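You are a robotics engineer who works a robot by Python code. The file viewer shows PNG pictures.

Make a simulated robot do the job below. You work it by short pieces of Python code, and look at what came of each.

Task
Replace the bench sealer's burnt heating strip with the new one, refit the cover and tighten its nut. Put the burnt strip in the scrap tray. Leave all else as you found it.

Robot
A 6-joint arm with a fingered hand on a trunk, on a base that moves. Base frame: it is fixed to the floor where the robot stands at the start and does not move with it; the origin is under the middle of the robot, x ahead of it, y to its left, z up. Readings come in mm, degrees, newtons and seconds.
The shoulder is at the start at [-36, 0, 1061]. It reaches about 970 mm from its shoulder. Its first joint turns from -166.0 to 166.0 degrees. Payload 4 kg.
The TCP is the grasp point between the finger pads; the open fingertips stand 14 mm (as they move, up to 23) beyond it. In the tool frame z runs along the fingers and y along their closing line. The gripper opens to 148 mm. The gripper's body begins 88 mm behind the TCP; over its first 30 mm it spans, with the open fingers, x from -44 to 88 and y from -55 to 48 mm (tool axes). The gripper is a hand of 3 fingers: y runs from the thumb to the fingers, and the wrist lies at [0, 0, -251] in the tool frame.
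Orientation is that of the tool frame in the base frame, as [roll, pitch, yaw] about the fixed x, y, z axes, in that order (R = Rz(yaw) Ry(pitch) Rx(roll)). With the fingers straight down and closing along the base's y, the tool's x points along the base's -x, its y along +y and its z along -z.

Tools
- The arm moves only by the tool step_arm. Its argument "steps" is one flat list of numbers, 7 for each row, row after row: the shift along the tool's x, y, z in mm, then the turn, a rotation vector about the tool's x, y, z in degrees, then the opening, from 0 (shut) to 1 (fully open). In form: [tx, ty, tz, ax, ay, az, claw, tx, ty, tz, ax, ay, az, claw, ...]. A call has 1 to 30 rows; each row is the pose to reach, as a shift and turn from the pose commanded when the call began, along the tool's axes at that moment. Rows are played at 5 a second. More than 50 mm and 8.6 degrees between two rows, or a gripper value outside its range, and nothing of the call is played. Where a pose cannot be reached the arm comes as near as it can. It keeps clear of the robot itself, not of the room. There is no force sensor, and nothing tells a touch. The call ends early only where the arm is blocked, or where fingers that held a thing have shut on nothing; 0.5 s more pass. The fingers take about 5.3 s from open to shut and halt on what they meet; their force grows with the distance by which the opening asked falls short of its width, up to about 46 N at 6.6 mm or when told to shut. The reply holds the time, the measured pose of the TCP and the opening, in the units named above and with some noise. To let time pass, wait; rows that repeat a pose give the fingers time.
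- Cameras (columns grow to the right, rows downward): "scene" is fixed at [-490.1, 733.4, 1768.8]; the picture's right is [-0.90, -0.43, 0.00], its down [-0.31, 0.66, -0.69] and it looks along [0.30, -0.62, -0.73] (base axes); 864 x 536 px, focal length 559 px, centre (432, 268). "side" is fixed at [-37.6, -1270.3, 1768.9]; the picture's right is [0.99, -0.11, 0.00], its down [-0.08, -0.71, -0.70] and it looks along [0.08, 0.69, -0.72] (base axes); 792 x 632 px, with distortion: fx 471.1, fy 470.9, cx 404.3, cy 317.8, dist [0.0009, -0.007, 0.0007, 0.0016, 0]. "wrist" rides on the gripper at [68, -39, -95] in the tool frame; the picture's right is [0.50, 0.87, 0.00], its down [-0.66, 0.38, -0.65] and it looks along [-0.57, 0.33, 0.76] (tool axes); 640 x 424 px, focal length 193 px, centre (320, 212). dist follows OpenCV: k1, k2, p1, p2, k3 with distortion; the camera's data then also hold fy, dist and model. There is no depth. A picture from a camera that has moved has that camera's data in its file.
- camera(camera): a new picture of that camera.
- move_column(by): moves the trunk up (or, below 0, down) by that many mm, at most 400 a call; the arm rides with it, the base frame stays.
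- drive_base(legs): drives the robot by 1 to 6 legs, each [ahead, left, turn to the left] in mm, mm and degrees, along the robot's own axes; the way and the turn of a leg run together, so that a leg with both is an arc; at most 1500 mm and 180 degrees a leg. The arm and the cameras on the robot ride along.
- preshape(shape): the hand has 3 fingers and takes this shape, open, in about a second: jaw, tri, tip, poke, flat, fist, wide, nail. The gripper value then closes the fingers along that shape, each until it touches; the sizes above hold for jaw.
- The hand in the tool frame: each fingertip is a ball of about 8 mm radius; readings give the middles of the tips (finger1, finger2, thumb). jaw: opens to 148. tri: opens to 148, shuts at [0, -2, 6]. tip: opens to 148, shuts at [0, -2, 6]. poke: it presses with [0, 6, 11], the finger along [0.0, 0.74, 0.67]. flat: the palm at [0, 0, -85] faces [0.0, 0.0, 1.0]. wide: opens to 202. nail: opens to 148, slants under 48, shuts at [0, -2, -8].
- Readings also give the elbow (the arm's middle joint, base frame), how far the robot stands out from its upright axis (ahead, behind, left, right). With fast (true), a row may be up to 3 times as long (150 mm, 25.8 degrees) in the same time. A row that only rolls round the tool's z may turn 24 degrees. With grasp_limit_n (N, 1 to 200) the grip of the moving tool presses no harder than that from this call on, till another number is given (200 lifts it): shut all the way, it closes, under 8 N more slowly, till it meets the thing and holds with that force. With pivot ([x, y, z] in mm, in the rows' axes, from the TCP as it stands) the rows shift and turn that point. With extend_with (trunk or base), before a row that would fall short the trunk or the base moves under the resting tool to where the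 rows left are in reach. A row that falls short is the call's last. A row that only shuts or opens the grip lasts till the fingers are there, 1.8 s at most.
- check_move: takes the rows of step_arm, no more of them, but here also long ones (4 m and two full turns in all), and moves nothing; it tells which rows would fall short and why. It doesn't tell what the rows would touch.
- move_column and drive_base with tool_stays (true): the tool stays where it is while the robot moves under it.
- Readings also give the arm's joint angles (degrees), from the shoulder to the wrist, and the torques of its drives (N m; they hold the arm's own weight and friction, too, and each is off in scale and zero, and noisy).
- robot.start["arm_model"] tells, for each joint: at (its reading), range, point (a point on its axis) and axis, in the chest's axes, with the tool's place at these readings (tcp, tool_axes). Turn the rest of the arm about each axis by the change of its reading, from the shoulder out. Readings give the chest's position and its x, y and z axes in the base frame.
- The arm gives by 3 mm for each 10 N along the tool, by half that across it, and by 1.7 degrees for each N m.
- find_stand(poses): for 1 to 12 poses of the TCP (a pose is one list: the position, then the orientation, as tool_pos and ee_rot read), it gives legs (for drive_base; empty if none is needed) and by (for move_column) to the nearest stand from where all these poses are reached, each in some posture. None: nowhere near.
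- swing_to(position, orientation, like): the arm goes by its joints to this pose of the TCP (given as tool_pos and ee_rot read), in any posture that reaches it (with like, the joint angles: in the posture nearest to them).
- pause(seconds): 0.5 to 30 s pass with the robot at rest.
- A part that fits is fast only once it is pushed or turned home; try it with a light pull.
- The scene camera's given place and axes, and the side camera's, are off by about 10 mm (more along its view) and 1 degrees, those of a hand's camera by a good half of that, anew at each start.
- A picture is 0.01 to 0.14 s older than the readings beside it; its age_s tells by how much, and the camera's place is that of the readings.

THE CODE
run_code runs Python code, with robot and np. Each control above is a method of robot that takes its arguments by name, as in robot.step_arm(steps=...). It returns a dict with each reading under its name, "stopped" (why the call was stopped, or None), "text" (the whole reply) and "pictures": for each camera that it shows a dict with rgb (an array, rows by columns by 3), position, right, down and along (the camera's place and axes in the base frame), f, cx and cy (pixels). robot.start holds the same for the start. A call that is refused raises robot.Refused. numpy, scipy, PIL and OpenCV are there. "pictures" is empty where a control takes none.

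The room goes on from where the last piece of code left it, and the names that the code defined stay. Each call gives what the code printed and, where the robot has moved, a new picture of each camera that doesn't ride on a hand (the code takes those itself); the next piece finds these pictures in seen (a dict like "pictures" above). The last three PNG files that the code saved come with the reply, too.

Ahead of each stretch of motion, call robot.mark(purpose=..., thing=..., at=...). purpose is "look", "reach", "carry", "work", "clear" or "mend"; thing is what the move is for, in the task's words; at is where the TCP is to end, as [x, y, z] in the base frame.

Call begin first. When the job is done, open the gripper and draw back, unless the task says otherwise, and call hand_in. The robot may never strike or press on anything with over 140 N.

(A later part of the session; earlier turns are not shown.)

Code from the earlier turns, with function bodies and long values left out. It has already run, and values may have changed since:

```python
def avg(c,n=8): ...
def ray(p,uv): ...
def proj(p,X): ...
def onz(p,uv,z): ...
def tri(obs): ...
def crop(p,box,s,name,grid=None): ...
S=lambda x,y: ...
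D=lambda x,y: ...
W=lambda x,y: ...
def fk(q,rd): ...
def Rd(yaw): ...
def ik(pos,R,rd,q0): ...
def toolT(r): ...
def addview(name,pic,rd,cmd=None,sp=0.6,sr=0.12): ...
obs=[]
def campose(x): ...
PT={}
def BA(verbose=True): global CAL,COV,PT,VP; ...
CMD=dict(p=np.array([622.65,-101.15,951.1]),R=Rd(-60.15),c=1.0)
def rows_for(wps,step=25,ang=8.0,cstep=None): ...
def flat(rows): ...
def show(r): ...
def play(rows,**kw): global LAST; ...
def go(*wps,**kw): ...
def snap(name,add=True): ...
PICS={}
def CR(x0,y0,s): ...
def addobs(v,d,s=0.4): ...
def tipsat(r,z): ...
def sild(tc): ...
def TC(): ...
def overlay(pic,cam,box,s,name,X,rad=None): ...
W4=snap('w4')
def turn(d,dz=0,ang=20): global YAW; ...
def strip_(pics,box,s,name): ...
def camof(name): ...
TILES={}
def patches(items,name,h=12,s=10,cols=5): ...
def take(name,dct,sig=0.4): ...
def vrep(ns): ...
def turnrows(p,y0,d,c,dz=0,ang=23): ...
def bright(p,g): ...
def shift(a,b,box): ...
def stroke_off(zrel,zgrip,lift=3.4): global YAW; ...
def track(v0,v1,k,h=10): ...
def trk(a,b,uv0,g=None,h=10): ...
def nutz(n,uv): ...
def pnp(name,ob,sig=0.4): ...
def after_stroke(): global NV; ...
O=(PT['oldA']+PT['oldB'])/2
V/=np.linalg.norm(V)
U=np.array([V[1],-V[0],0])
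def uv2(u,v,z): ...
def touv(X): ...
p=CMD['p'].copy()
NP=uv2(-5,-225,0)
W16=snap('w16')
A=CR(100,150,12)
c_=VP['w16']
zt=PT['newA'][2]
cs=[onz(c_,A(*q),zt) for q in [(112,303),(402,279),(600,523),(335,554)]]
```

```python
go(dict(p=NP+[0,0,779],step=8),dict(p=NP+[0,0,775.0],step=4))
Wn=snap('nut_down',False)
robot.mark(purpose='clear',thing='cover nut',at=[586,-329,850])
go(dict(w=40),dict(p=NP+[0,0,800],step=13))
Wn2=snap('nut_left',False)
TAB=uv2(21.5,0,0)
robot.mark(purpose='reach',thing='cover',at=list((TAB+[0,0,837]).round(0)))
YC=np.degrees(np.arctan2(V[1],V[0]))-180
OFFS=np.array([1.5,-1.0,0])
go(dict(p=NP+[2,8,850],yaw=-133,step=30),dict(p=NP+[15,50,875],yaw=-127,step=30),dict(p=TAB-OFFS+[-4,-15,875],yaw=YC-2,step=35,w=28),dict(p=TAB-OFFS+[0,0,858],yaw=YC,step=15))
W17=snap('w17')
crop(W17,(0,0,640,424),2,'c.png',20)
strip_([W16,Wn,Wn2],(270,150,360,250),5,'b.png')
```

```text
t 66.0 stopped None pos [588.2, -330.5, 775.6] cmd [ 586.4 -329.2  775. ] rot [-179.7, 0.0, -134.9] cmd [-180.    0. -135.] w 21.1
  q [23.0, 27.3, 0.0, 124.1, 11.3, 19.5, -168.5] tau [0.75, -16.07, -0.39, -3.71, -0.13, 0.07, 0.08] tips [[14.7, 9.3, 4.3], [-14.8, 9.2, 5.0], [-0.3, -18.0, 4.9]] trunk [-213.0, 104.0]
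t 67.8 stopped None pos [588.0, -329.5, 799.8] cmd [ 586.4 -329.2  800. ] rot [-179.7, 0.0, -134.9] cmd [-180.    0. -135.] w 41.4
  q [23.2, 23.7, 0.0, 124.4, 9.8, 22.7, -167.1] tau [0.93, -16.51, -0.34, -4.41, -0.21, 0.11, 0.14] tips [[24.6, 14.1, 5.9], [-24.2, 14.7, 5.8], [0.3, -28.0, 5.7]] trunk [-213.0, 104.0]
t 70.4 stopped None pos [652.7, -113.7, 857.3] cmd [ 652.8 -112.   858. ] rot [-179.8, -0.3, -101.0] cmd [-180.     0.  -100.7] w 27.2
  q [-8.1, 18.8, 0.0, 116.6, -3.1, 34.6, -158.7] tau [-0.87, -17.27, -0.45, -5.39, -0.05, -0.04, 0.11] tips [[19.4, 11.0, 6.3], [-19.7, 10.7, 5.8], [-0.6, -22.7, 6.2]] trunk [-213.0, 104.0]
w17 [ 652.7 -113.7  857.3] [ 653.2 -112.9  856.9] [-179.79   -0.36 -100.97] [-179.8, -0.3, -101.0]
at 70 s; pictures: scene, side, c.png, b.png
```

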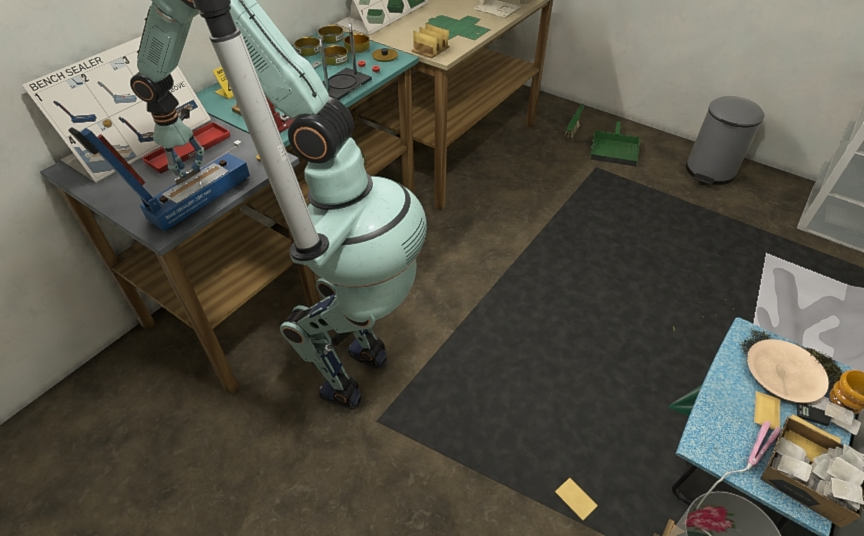

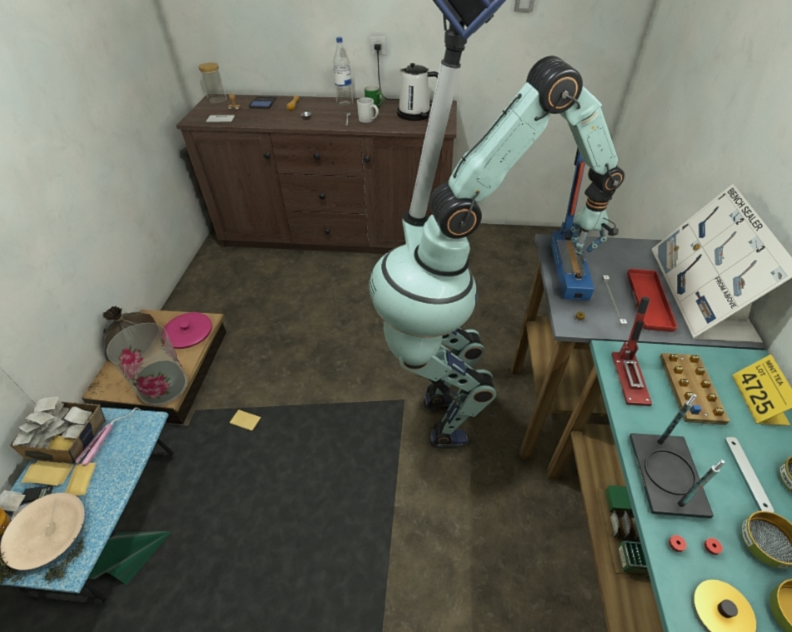

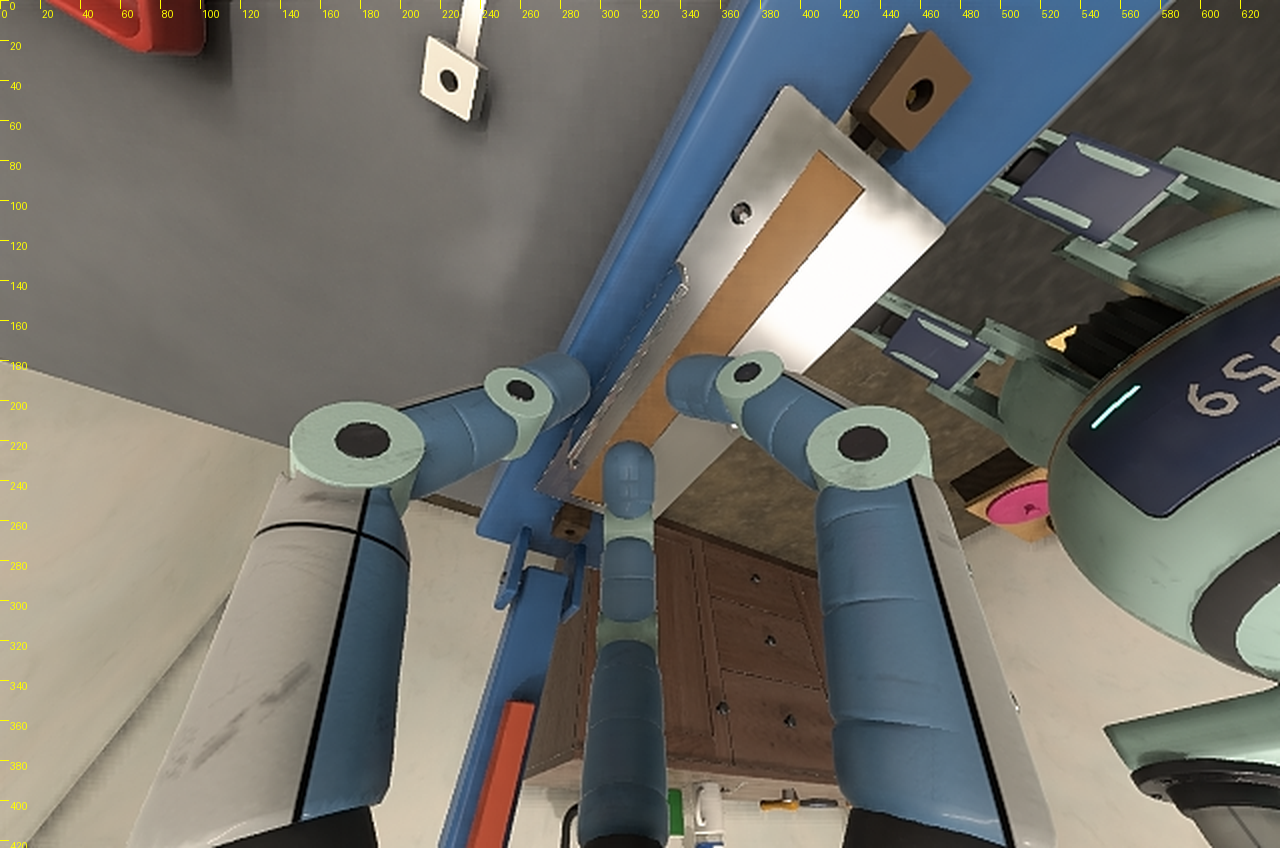

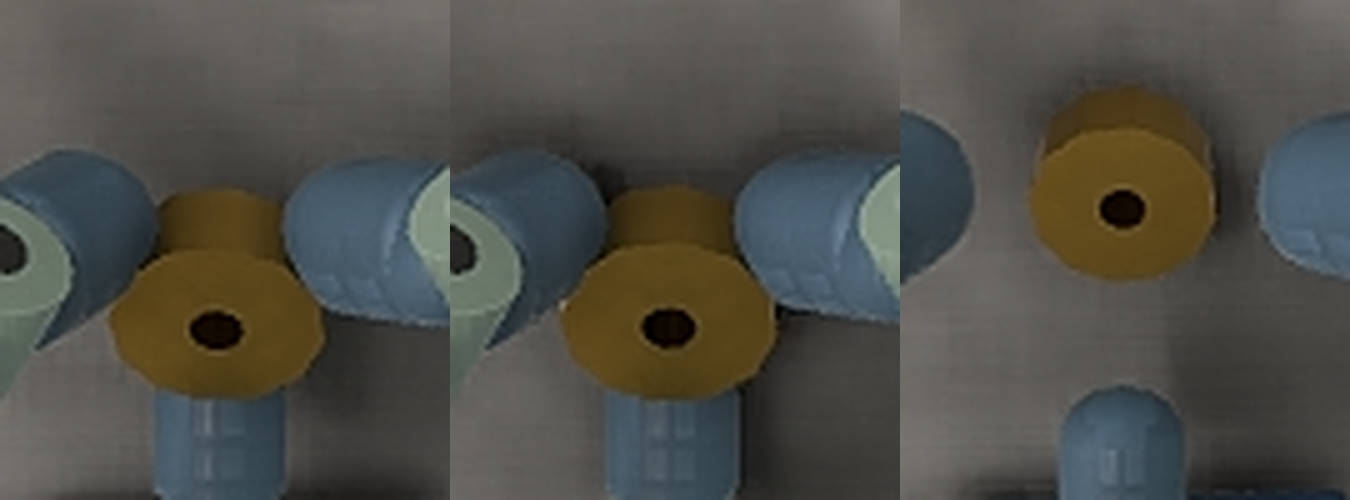

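```python
patches([('w17',k) for k in ['oldA','oldB','hole_-y','hole_+y','win_far_-y','win_near_-y','win_far_+y','newB','tabA','cov_near_-y','cov_far_-y','A1','A2','A3','A4']],'a.png')
```

```text
at 70 s; pictures: a.png
```

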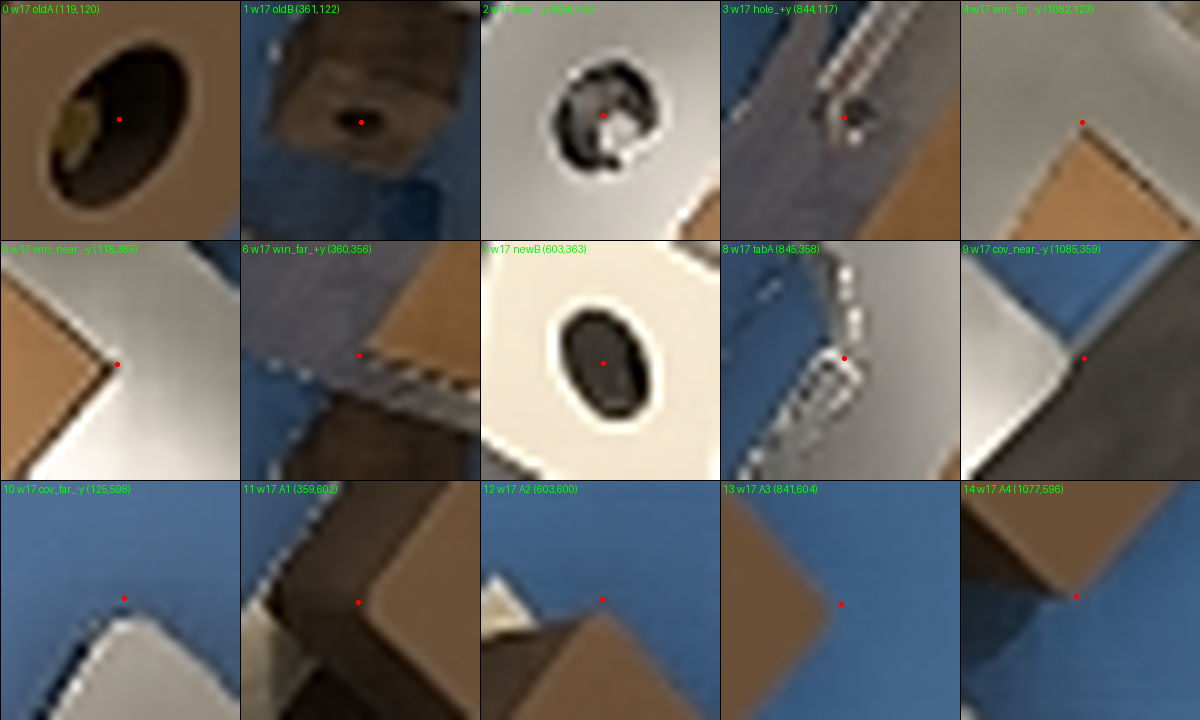

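```python
take('a.png',{0:(119,126),1:(360,120),2:(606,117),4:(1081,122),5:(119,366),6:(360,356),7:(605,364),8:(846,361),11:(362,602),12:(602,604),13:(839,607),14:(1076,601)})
go(dict(p=CMD['p']+[1.2,0.2,-20.8],step=10),dict(w=0),grasp_limit_n=30)
W18=snap('w18')
robot.mark(purpose='carry',thing='cover',at=list(uv2(160,85,779).round(0)))
COVGRIP=dict(CMD)
go(dict(p=CMD['p']+[0,0,6],step=2))
W19=snap('w19')
crop(W18,(160,0,560,320),3,'b.png',20)
crop(W19,(160,0,560,320),3,'c.png',20)
```

```text
t 73.2 stopped None pos [655.0, -112.7, 835.8] cmd [ 654.  -111.8  837.2] rot [-179.9, -0.3, -101.0] cmd [-180.     0.  -100.7] w 1.3
  q [-8.0, 21.5, 0.0, 116.8, -3.3, 31.7, -158.5] tau [-0.57, -17.89, -0.4, -5.43, -0.15, 0.12, 0.12] tips [[4.8, 3.8, 4.8], [-4.3, 4.7, 4.7], [0.0, -8.3, 4.6]] trunk [-213.0, 104.0]
w18 [ 655.  -112.7  835.8] [ 654.1 -111.8  834.7] [-179.75   -0.32 -101.09] [-179.9, -0.3, -101.0]
t 74.3 stopped None pos [653.7, -114.6, 841.2] cmd [ 654.  -111.8  843.2] rot [-179.9, -0.3, -101.0] cmd [-180.     0.  -100.7] w 1.3
  q [-8.0, 20.7, 0.0, 116.7, -3.3, 32.5, -158.6] tau [-0.66, -17.89, -0.38, -5.62, -0.14, 0.15, 0.11] tips [[4.8, 3.8, 4.8], [-4.3, 4.7, 4.7], [0.0, -8.3, 4.6]] trunk [-213.0, 104.0]
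w19 [ 653.7 -114.6  841.2] [ 655.2 -113.8  841.3] [-179.75   -0.35 -101.06] [-179.9, -0.3, -101.0]
at 74 s; pictures: scene, side, b.png, c.png
```

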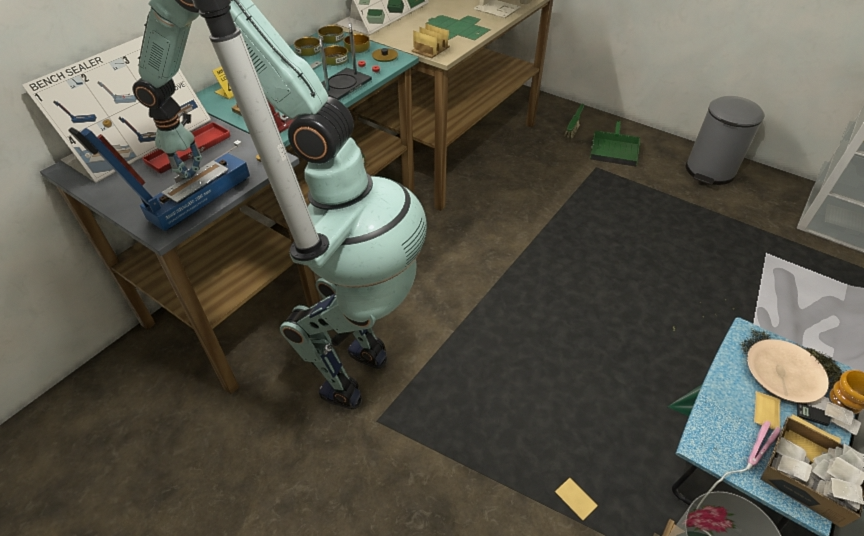

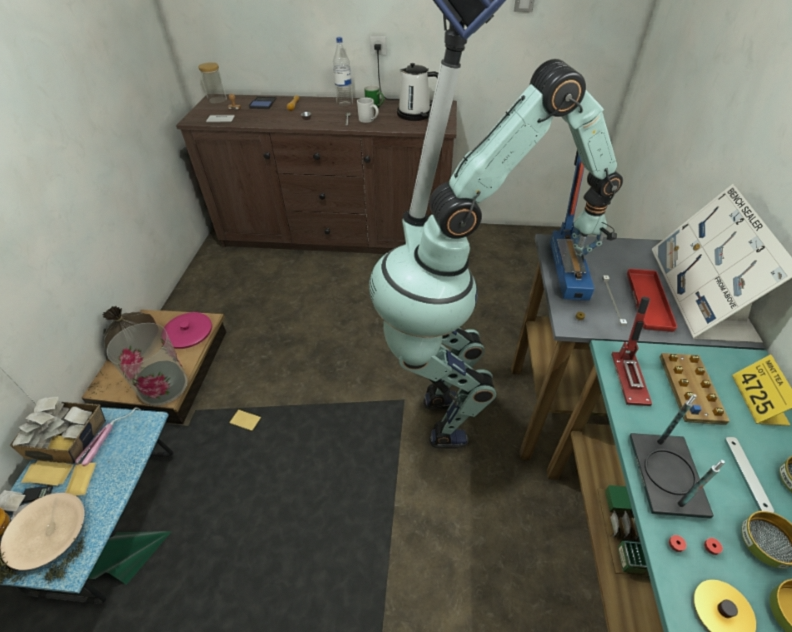

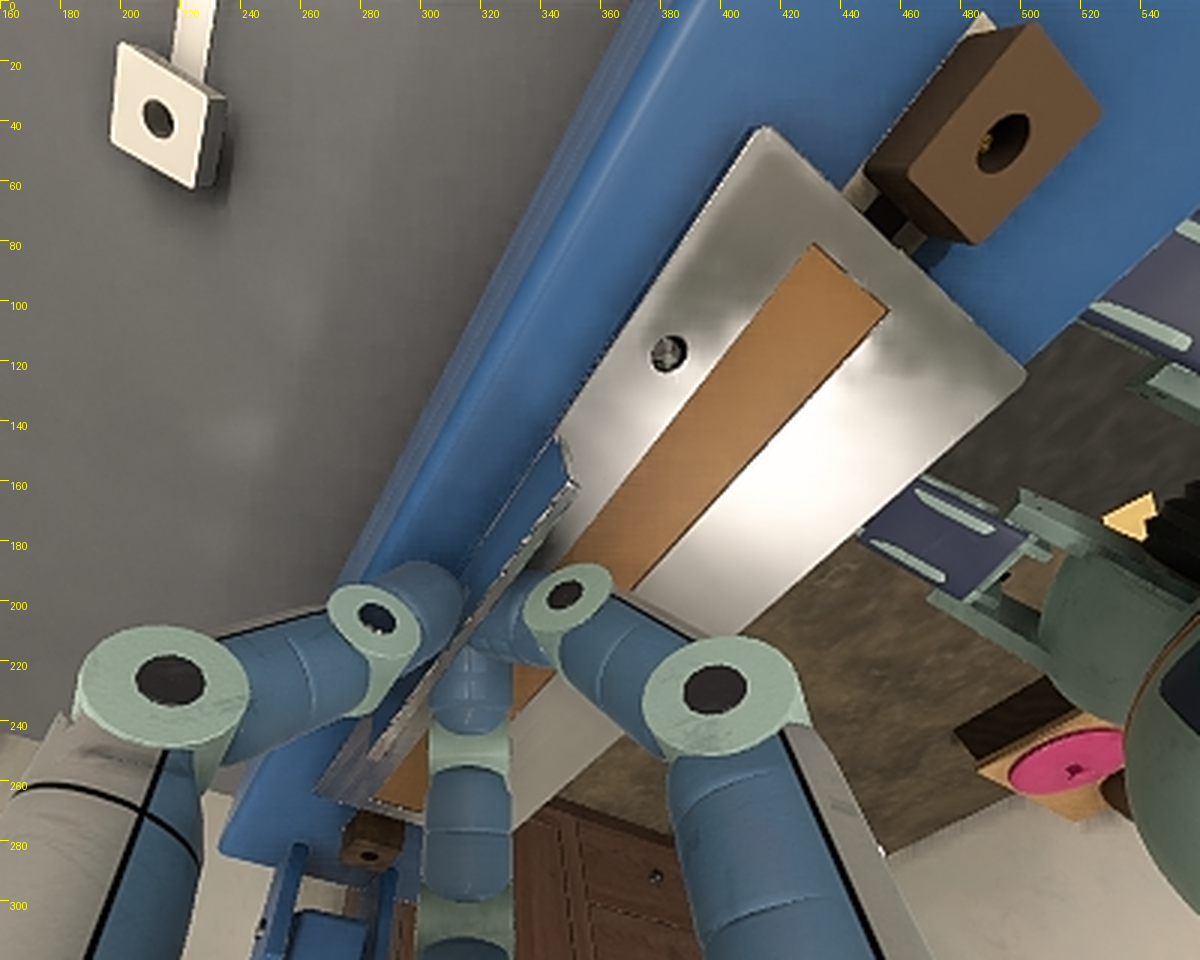

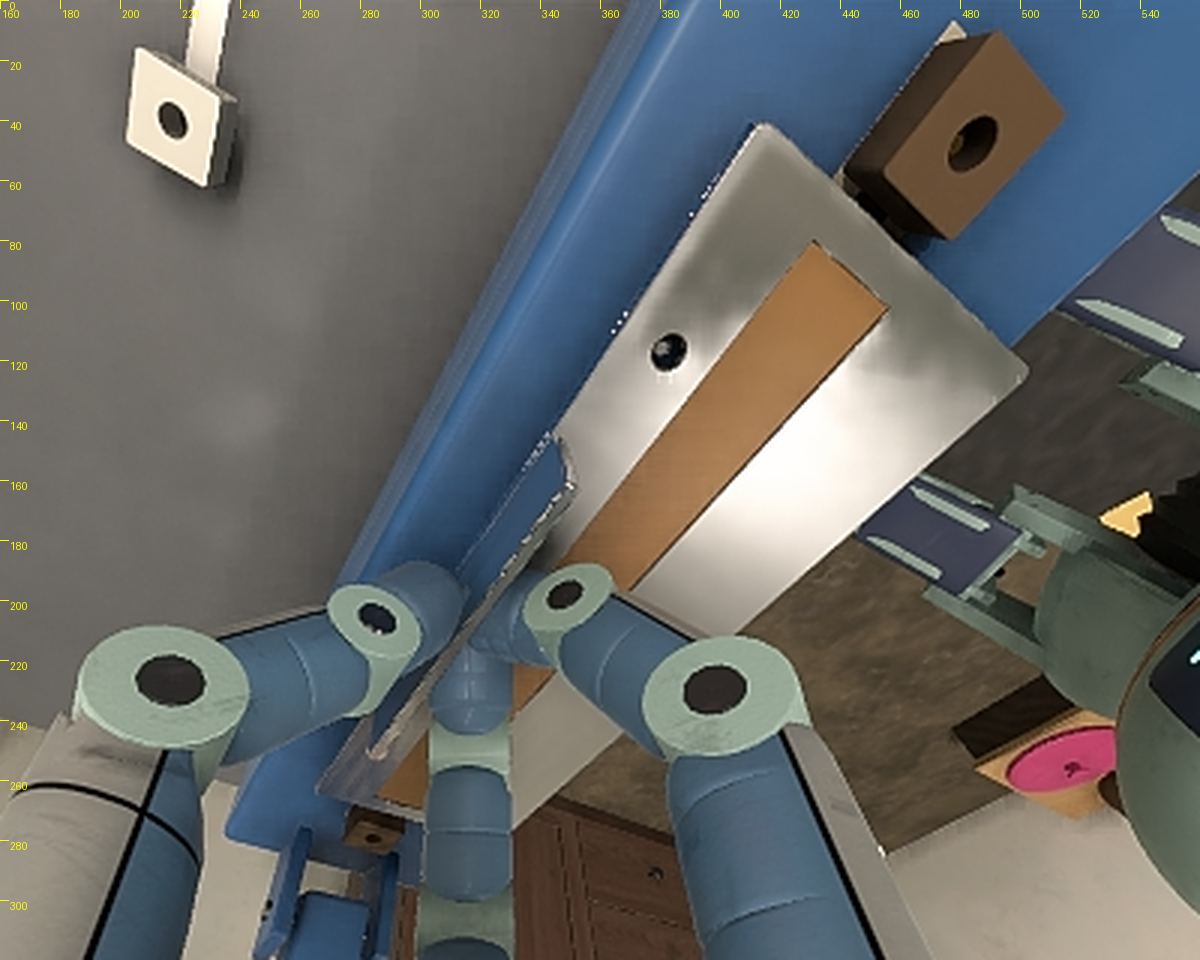

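```python
go(dict(p=COVGRIP['p']+[0,0,21],step=5))
W20=snap('w20')
CP=uv2(160,85,0)
go(dict(p=COVGRIP['p']+[15,5,30],step=20),dict(p=CP+[-14,-6,860],step=35),dict(p=CP+[0,0,835],step=30),dict(p=CP+[0,0,790],step=23),dict(p=CP+[0,0,783],step=7),dict(p=CP+[0,0,780],step=3))
W21=snap('w21')
crop(W20,(160,0,560,320),3,'b.png',20)
crop(W21,(0,0,640,424),2,'c.png',20)
```

```text
t 75.2 stopped None pos [654.5, -113.6, 857.1] cmd [ 654.  -111.8  858.2] rot [-179.9, -0.3, -101.0] cmd [-180.     0.  -100.7] w 1.3
  q [-8.1, 18.9, 0.0, 116.4, -3.1, 34.7, -158.7] tau [-0.25, -17.41, -0.42, -5.66, -0.1, 0.12, 0.07] tips [[4.8, 3.8, 4.8], [-4.3, 4.7, 4.7], [0.0, -8.3, 4.6]] trunk [-213.0, 104.0]
w20 [ 654.5 -113.6  857.1] [ 655.  -111.6  857. ] [-179.85   -0.3  -100.98] [-179.9, -0.3, -101.0]
t 77.4 stopped None pos [807.1, -57.3, 779.5] cmd [806.2 -55.3 780. ] rot [-180.0, -0.3, -101.0] cmd [-180.     0.  -100.7] w 1.3
  q [-11.3, 45.1, 0.0, 79.4, -3.2, 45.6, -155.9] tau [-0.71, -25.37, -0.32, -6.95, -0.07, 0.04, 0.07] tips [[4.8, 3.8, 4.8], [-4.3, 4.7, 4.7], [0.0, -8.3, 4.6]] trunk [-213.0, 104.0]
w21 [807.1 -57.3 779.5] [806.5 -55.5 779.1] [-179.9    -0.27 -101.02] [-180.0, -0.3, -101.0]
at 77 s; pictures: scene, side, b.png, c.png
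```

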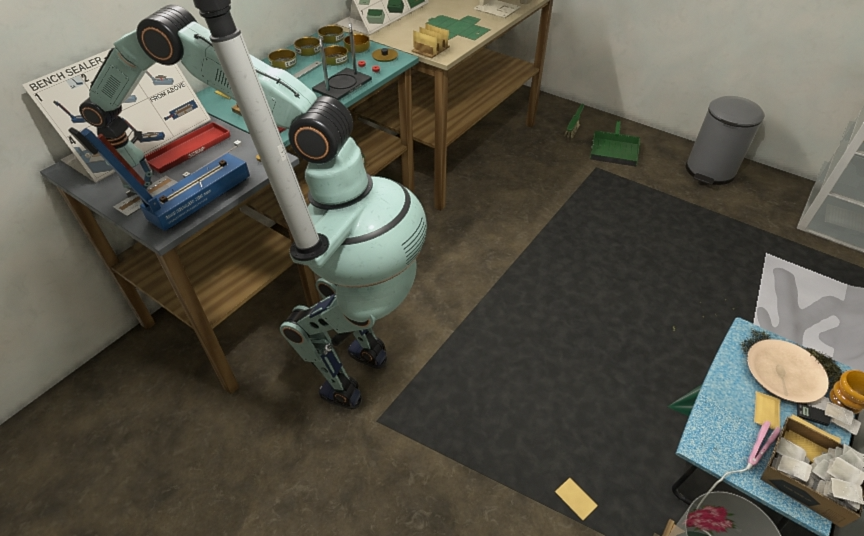

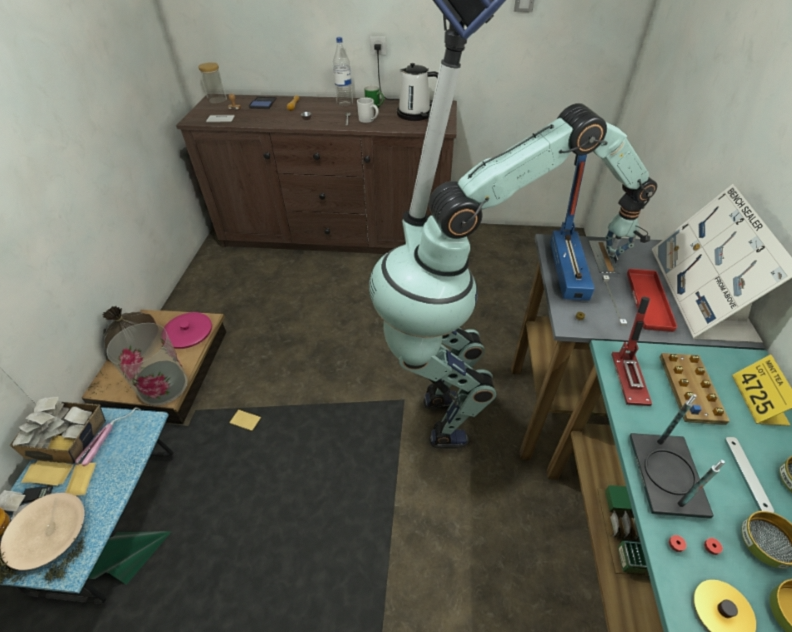

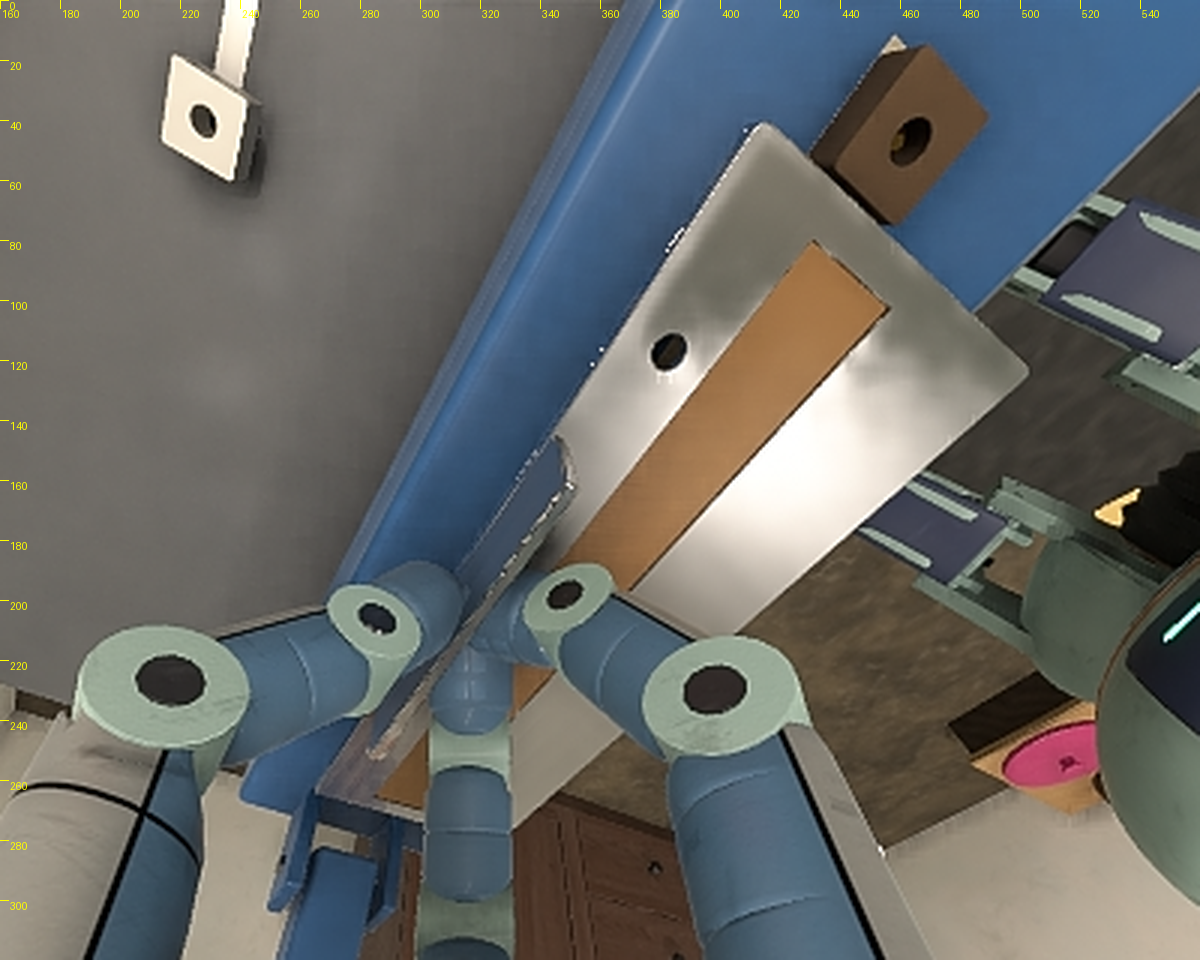

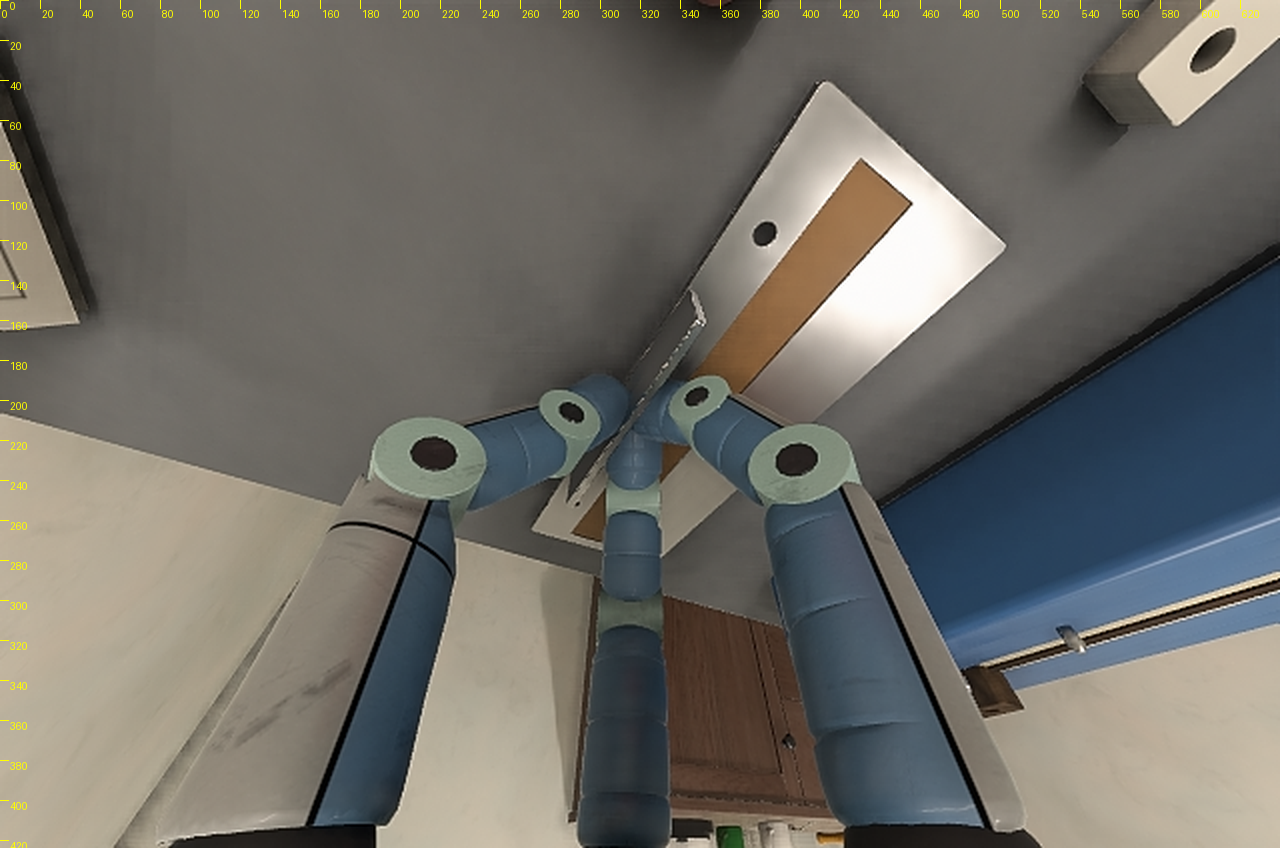

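```python
go(dict(p=CP+[0,0,779]))
W21b=snap('w21b',False);COVPARK=dict(CMD)
robot.mark(purpose='clear',thing='cover',at=list((CP+[0,0,850]).round(0)))
go(dict(w=22),dict(p=CP+[0,0,805],step=13,w=28))
W22=snap('w22')
YS=YC-90
GA=uv2(0,-99.6+2.5,0)
robot.mark(purpose='reach',thing='burnt strip',at=list((GA+[0,0,830]).round(0)))
OFFS=np.array([0.7,-1.0,0])
go(dict(p=CP+[-8,-8,850],yaw=YC-8,step=30),dict(p=CP+[-40,-35,875],yaw=YC-24,step=30),dict(p=GA-OFFS+[10,10,875],yaw=YS+8,step=35,w=38),dict(p=GA-OFFS+[0,0,860],yaw=YS,step=25))
W23=snap('w23')
crop(W22,(0,0,640,424),2,'b.png',20)
crop(W23,(0,0,640,424),2,'c.png',20)
```

```text
t 77.8 stopped None pos [806.9, -56.9, 777.6] cmd [806.2 -55.3 779. ] rot [-180.0, -0.3, -101.0] cmd [-180.     0.  -100.7] w 1.3
  q [-11.3, 45.2, 0.0, 79.4, -3.2, 45.6, -155.9] tau [-0.91, -24.75, -0.4, -6.88, -0.08, 0.1, 0.07] tips [[4.8, 3.8, 4.8], [-4.3, 4.7, 4.7], [0.0, -8.3, 4.6]] trunk [-213.0, 104.0]
t 79.5 stopped None pos [805.6, -57.8, 804.4] cmd [806.2 -55.3 805. ] rot [-179.9, -0.3, -101.0] cmd [-180.     0.  -100.7] w 27.7
  q [-11.4, 42.6, 0.0, 79.7, -3.1, 47.8, -155.9] tau [-0.94, -23.82, -0.37, -6.88, -0.14, 0.05, 0.09] tips [[19.8, 10.9, 6.0], [-18.8, 11.2, 5.8], [-0.1, -22.2, 5.9]] trunk [-213.0, 104.0]
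w22 [805.6 -57.8 804.4] [806.2 -55.5 804.9] [-179.86   -0.21 -101.05] [-179.9, -0.3, -101.0]
t 82.7 stopped None pos [615.0, -204.2, 858.5] cmd [ 614.4 -203.5  860. ] rot [-179.8, 0.0, 169.3] cmd [180.    0.  169.3] w 37.5
  q [4.9, 14.5, 0.0, 124.4, 1.3, 31.1, -85.5] tau [-0.45, -14.67, -0.34, -5.25, -0.21, 0.03, 0.14] tips [[23.7, 13.2, 6.2], [-22.3, 12.7, 6.1], [-0.5, -26.3, 5.7]] trunk [-213.0, 104.0]
w23 [ 615.  -204.2  858.5] [ 615.9 -205.   858.2] [-179.8    -0.    169.39] [-179.8, 0.0, 169.3]
at 83 s; pictures: scene, side, b.png, c.png
```

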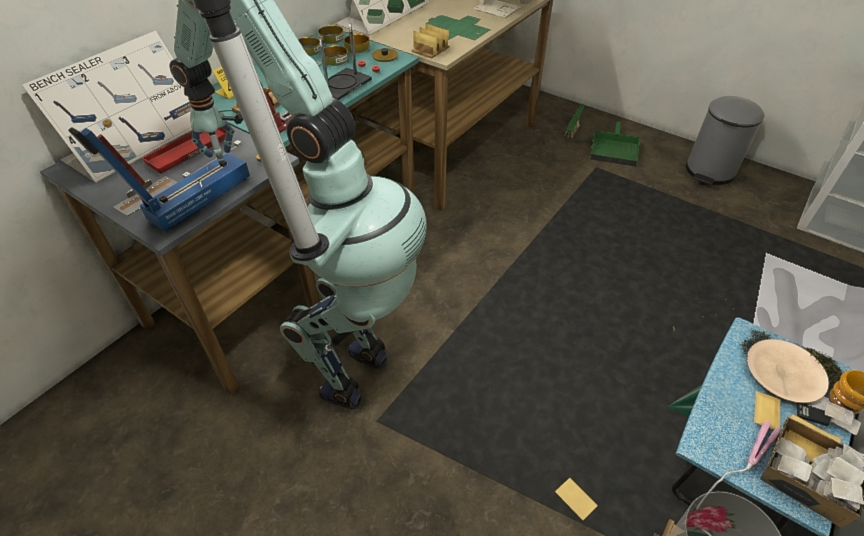

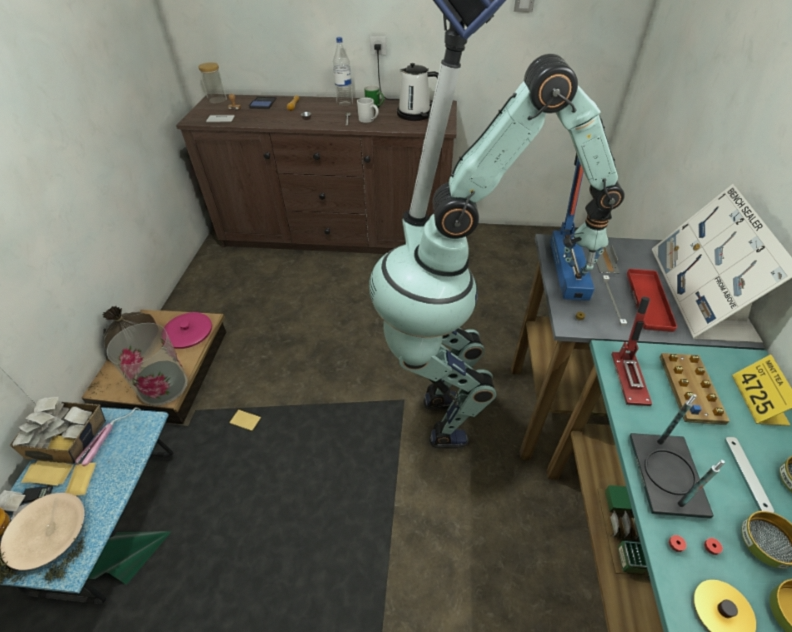

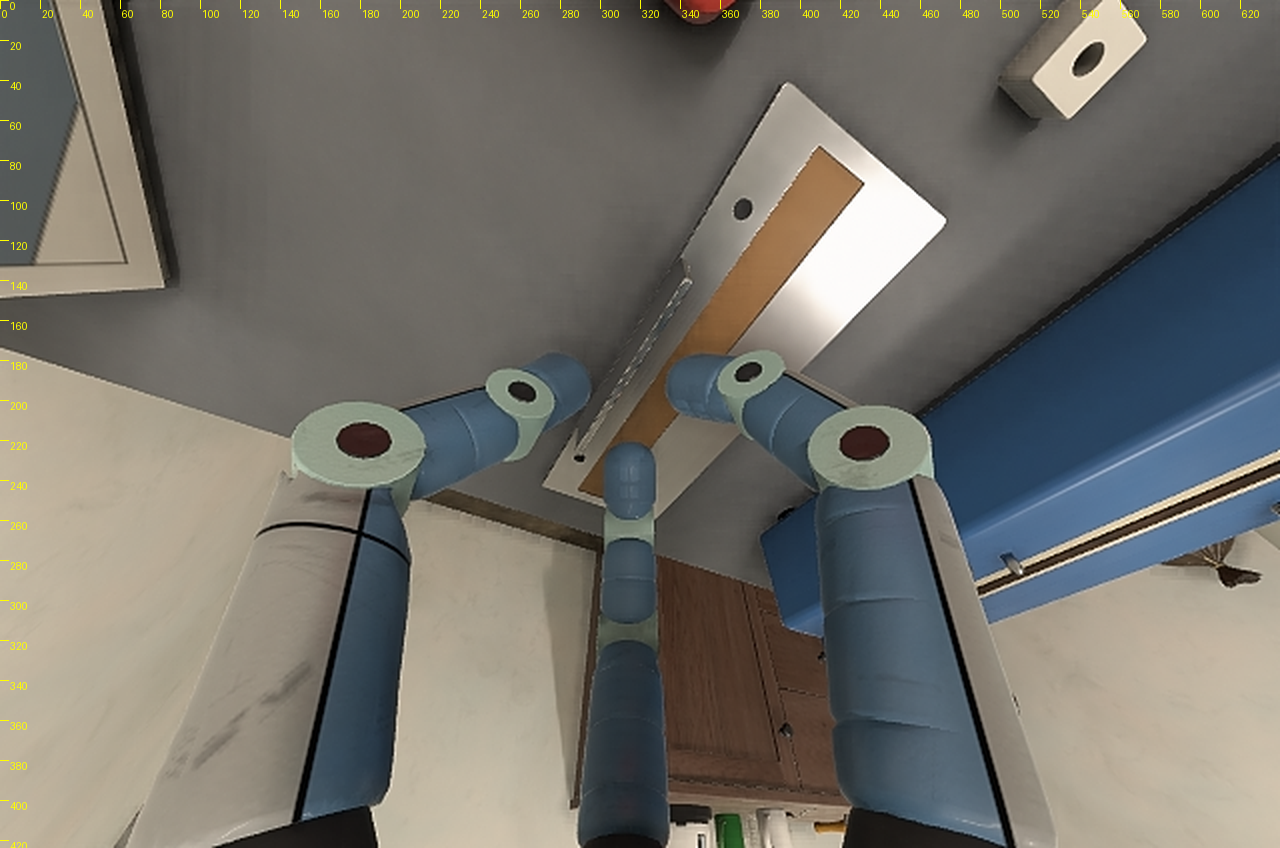

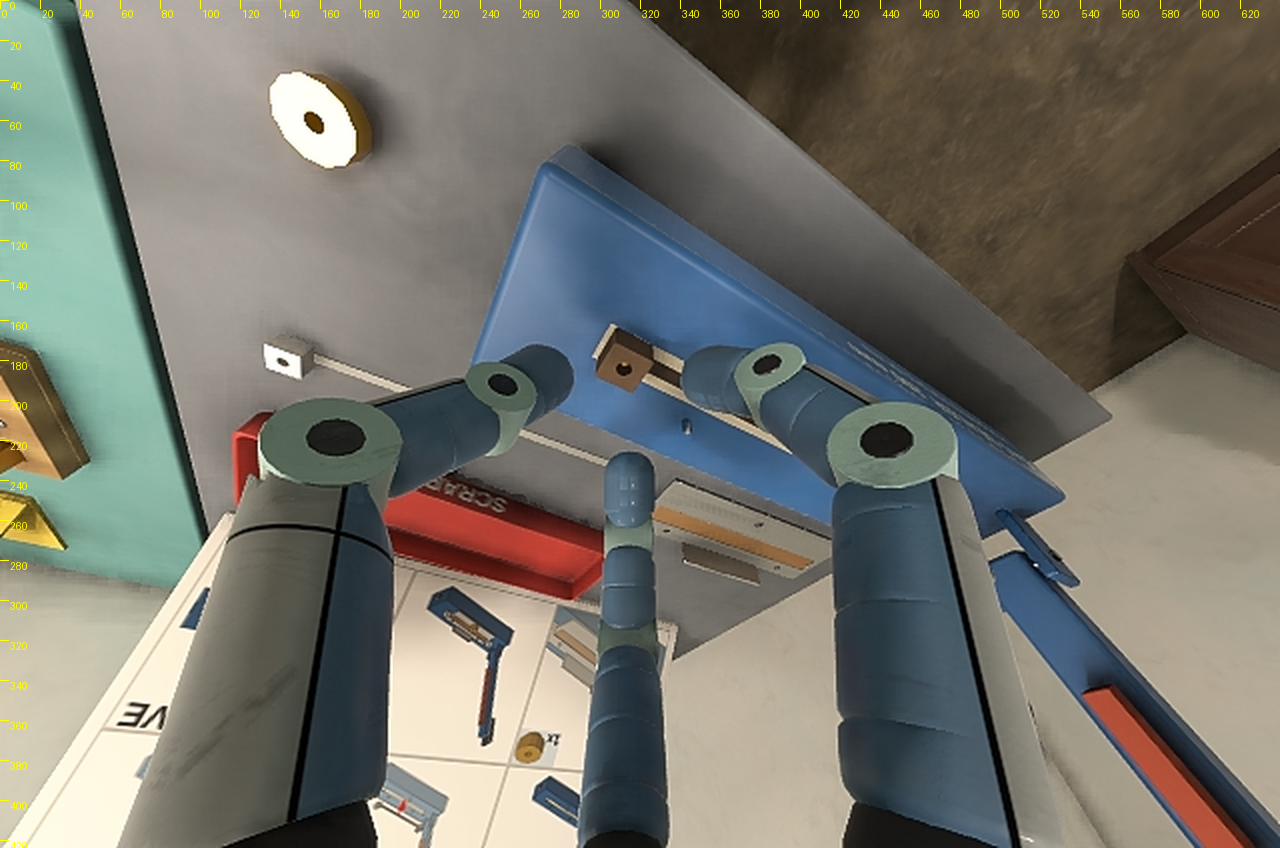

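```python
crop(W23,(285,150,360,225),13,'a.png',5)
PT['nutP']=np.array([587.6,-329.6,775.4])
patches([('w23',k) for k in ['oldA','newA','nutP']]+[('w22','newB'),('w21','newB'),('w18','oldA'),('w18','oldB'),('w18','newB'),('w18','hole_-y'),('w18','win_far_-y'),('w18','win_near_-y'),('w18','win_far_+y'),('w19','oldA'),('w19','oldB'),('w19','newB'),('w20','oldA'),('w20','newB')],'b.png',h=15,s=8)
crop(W18,(440,0,540,100),10,'c.png',10)
```

```text
at 83 s; pictures: a.png, b.png, c.png
```

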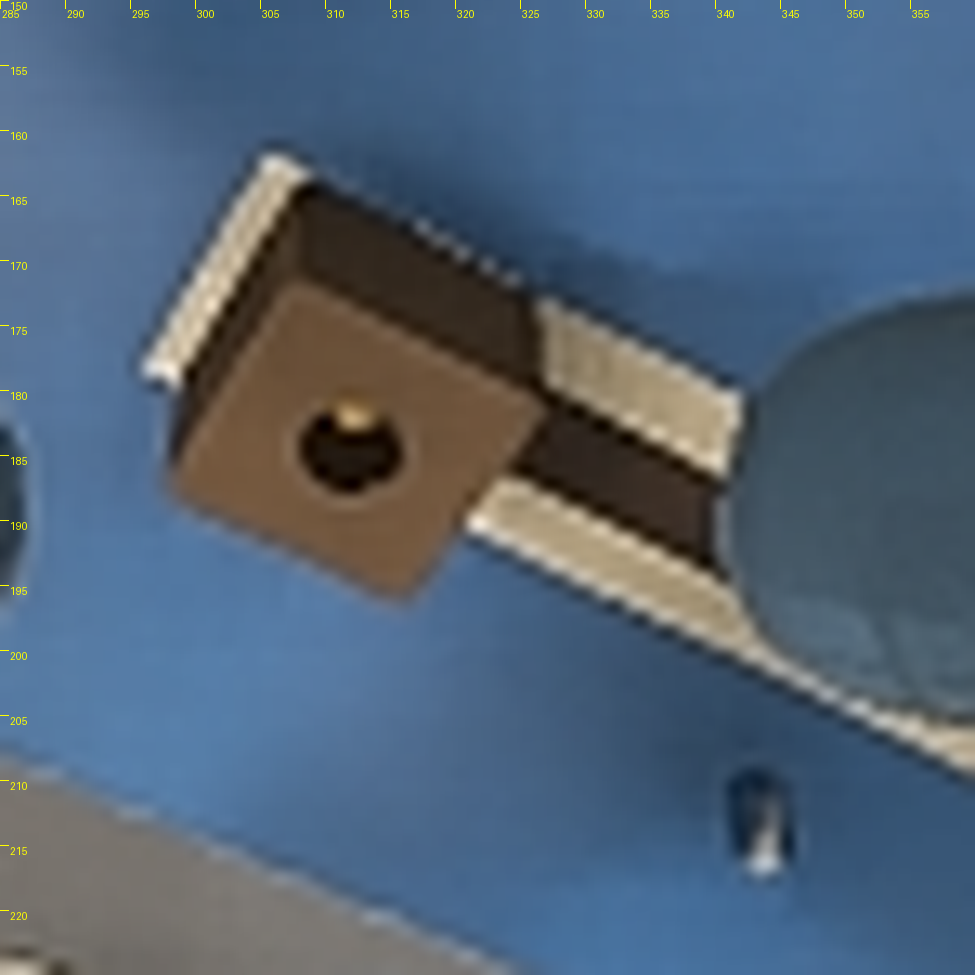

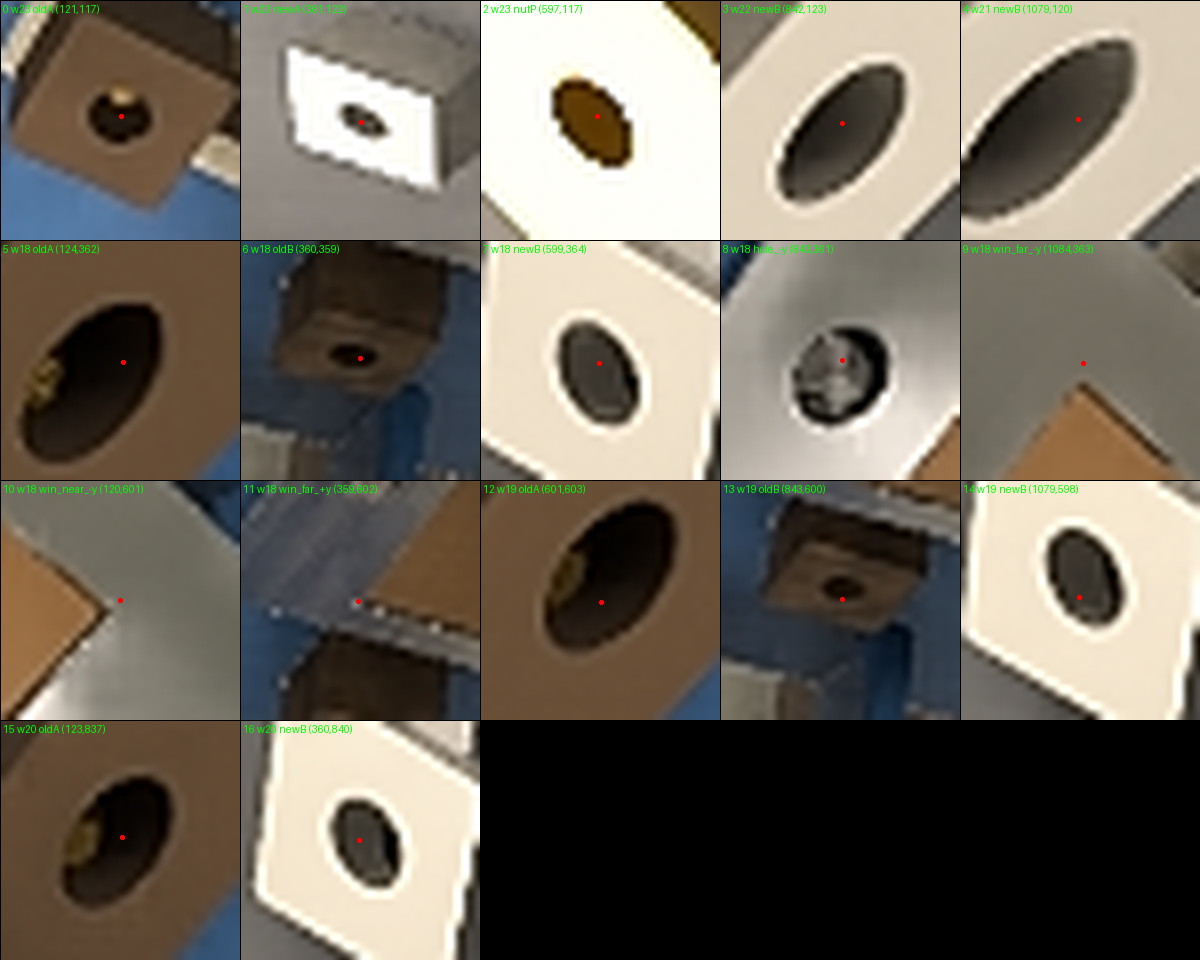

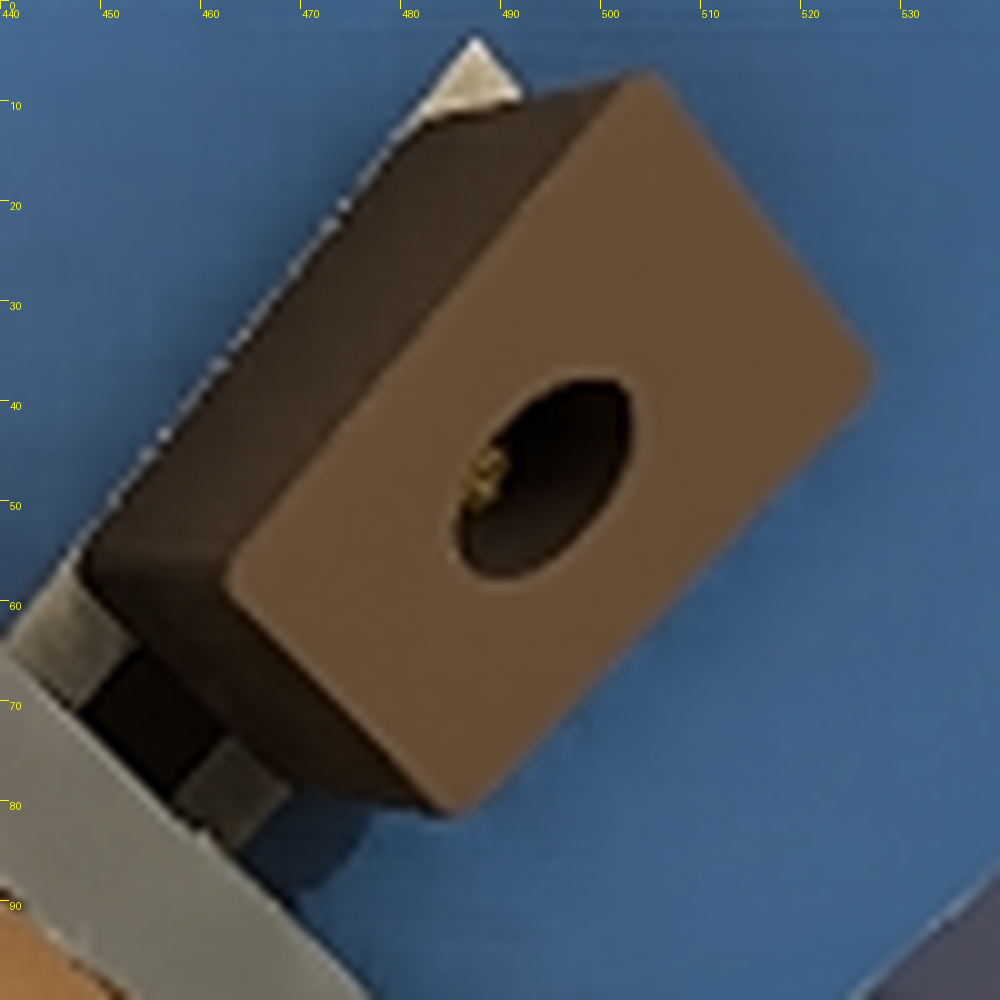

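```python
take('b.png',{0:(120,117),1:(363,121),2:(592,122),3:(841,132),4:(1045,129),5:(91,383),6:(353,356),7:(599,372),12:(610,576),13:(844,587),14:(1085,577),15:(117,842),16:(367,843)},0.35)
CVREF={k:np.array([TILES['b.png'][i][2]+x/8,TILES['b.png'][i][3]+y/8]) for k,i,(x,y) in [('hole_-y',8,(840,376)),('win_far_-y',9,(1081,379)),('win_near_-y',10,(112,609)),('win_far_+y',11,(358,602))]}
A=CR(285,150,13)
addobs('w23',{'A3':A(296,276),'A4':A(552,402),'A1':A(407,610),'A2':A(162,490)})
addview('nut_left',*PICS['nut_left']);obs.append(('nut_left','nutP',np.array([270+222/5,150+209/5]),.4))
BA(False);print({k:touv(PT[k]).round(1) for k in ['oldA','oldB','newA','newB','nutP','nut','hole_-y','hole_+y']});vrep(['w17','w18','w19','w20','w21','w22','w23'])
print(touv(VP['w23']['tp']).round(2))
```

```text
nut_left [ 588.  -329.5  799.8] [ 588.7 -329.2  799. ] [-1.7965e+02 -3.0000e-02 -1.3499e+02] [-179.7, 0.0, -134.9]
cost 129.8 n 381 cam [ 2.76 -4.87  7.78 -0.23  0.35 -0.11] +- [0.22 0.3  0.4  0.07 0.08 0.07]
{'oldA': array([ 2.000e-01, -9.980e+01,  8.282e+02]), 'oldB': array([1.000e-01, 9.990e+01, 8.281e+02]), 'newA': array([ 118.7, -238.6,  772.3]), 'newB': array([111.3, -39.2, 772.3]), 'nutP': array([  -3.1, -225.2,  776.2]), 'nut': array([-2.710e+01,  2.000e-01,  8.351e+02]), 'hole_-y': array([ 17.1, -59.9, 819.8]), 'hole_+y': array([ 17.1,  59.9, 820. ])}
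w17 [ 653.1 -113.3  857. ] [-179.82   -0.31 -100.98] minus cmd [ 0.3 -1.3 -1. ] [-0.34 -0.12 -0.26]
w18 [ 654.1 -113.   835.7] [-179.83   -0.32 -100.97] minus cmd [ 0.1 -1.1 -1.5] [-0.35 -0.11 -0.25]
w19 [ 654.4 -113.1  841.9] [-179.83   -0.27 -101.01] minus cmd [ 0.4 -1.2 -1.3] [-0.29 -0.12 -0.3 ]
w20 [ 655.  -112.7  857.4] [-179.84   -0.31 -100.99] minus cmd [ 1.  -0.8 -0.8] [-0.34 -0.1  -0.28]
w21 [806.5 -56.6 779.7] [-179.96   -0.32 -101.02] minus cmd [ 0.4 -1.4 -0.3] [-0.32  0.02 -0.3 ]
w22 [806.2 -56.7 804.4] [-179.87   -0.24 -101.  ] minus cmd [ 0.  -1.5 -0.6] [-0.26 -0.08 -0.28]
w23 [ 615.5 -204.6  858.3] [-1.7978e+02  2.0000e-02  1.6937e+02] minus cmd [ 1.1 -1.1 -1.7] [-0.22  0.02  0.09]
[ 4.5000e-01 -9.7160e+01  8.5829e+02]
at 83 s; pictures: none, as the robot has not moved
```

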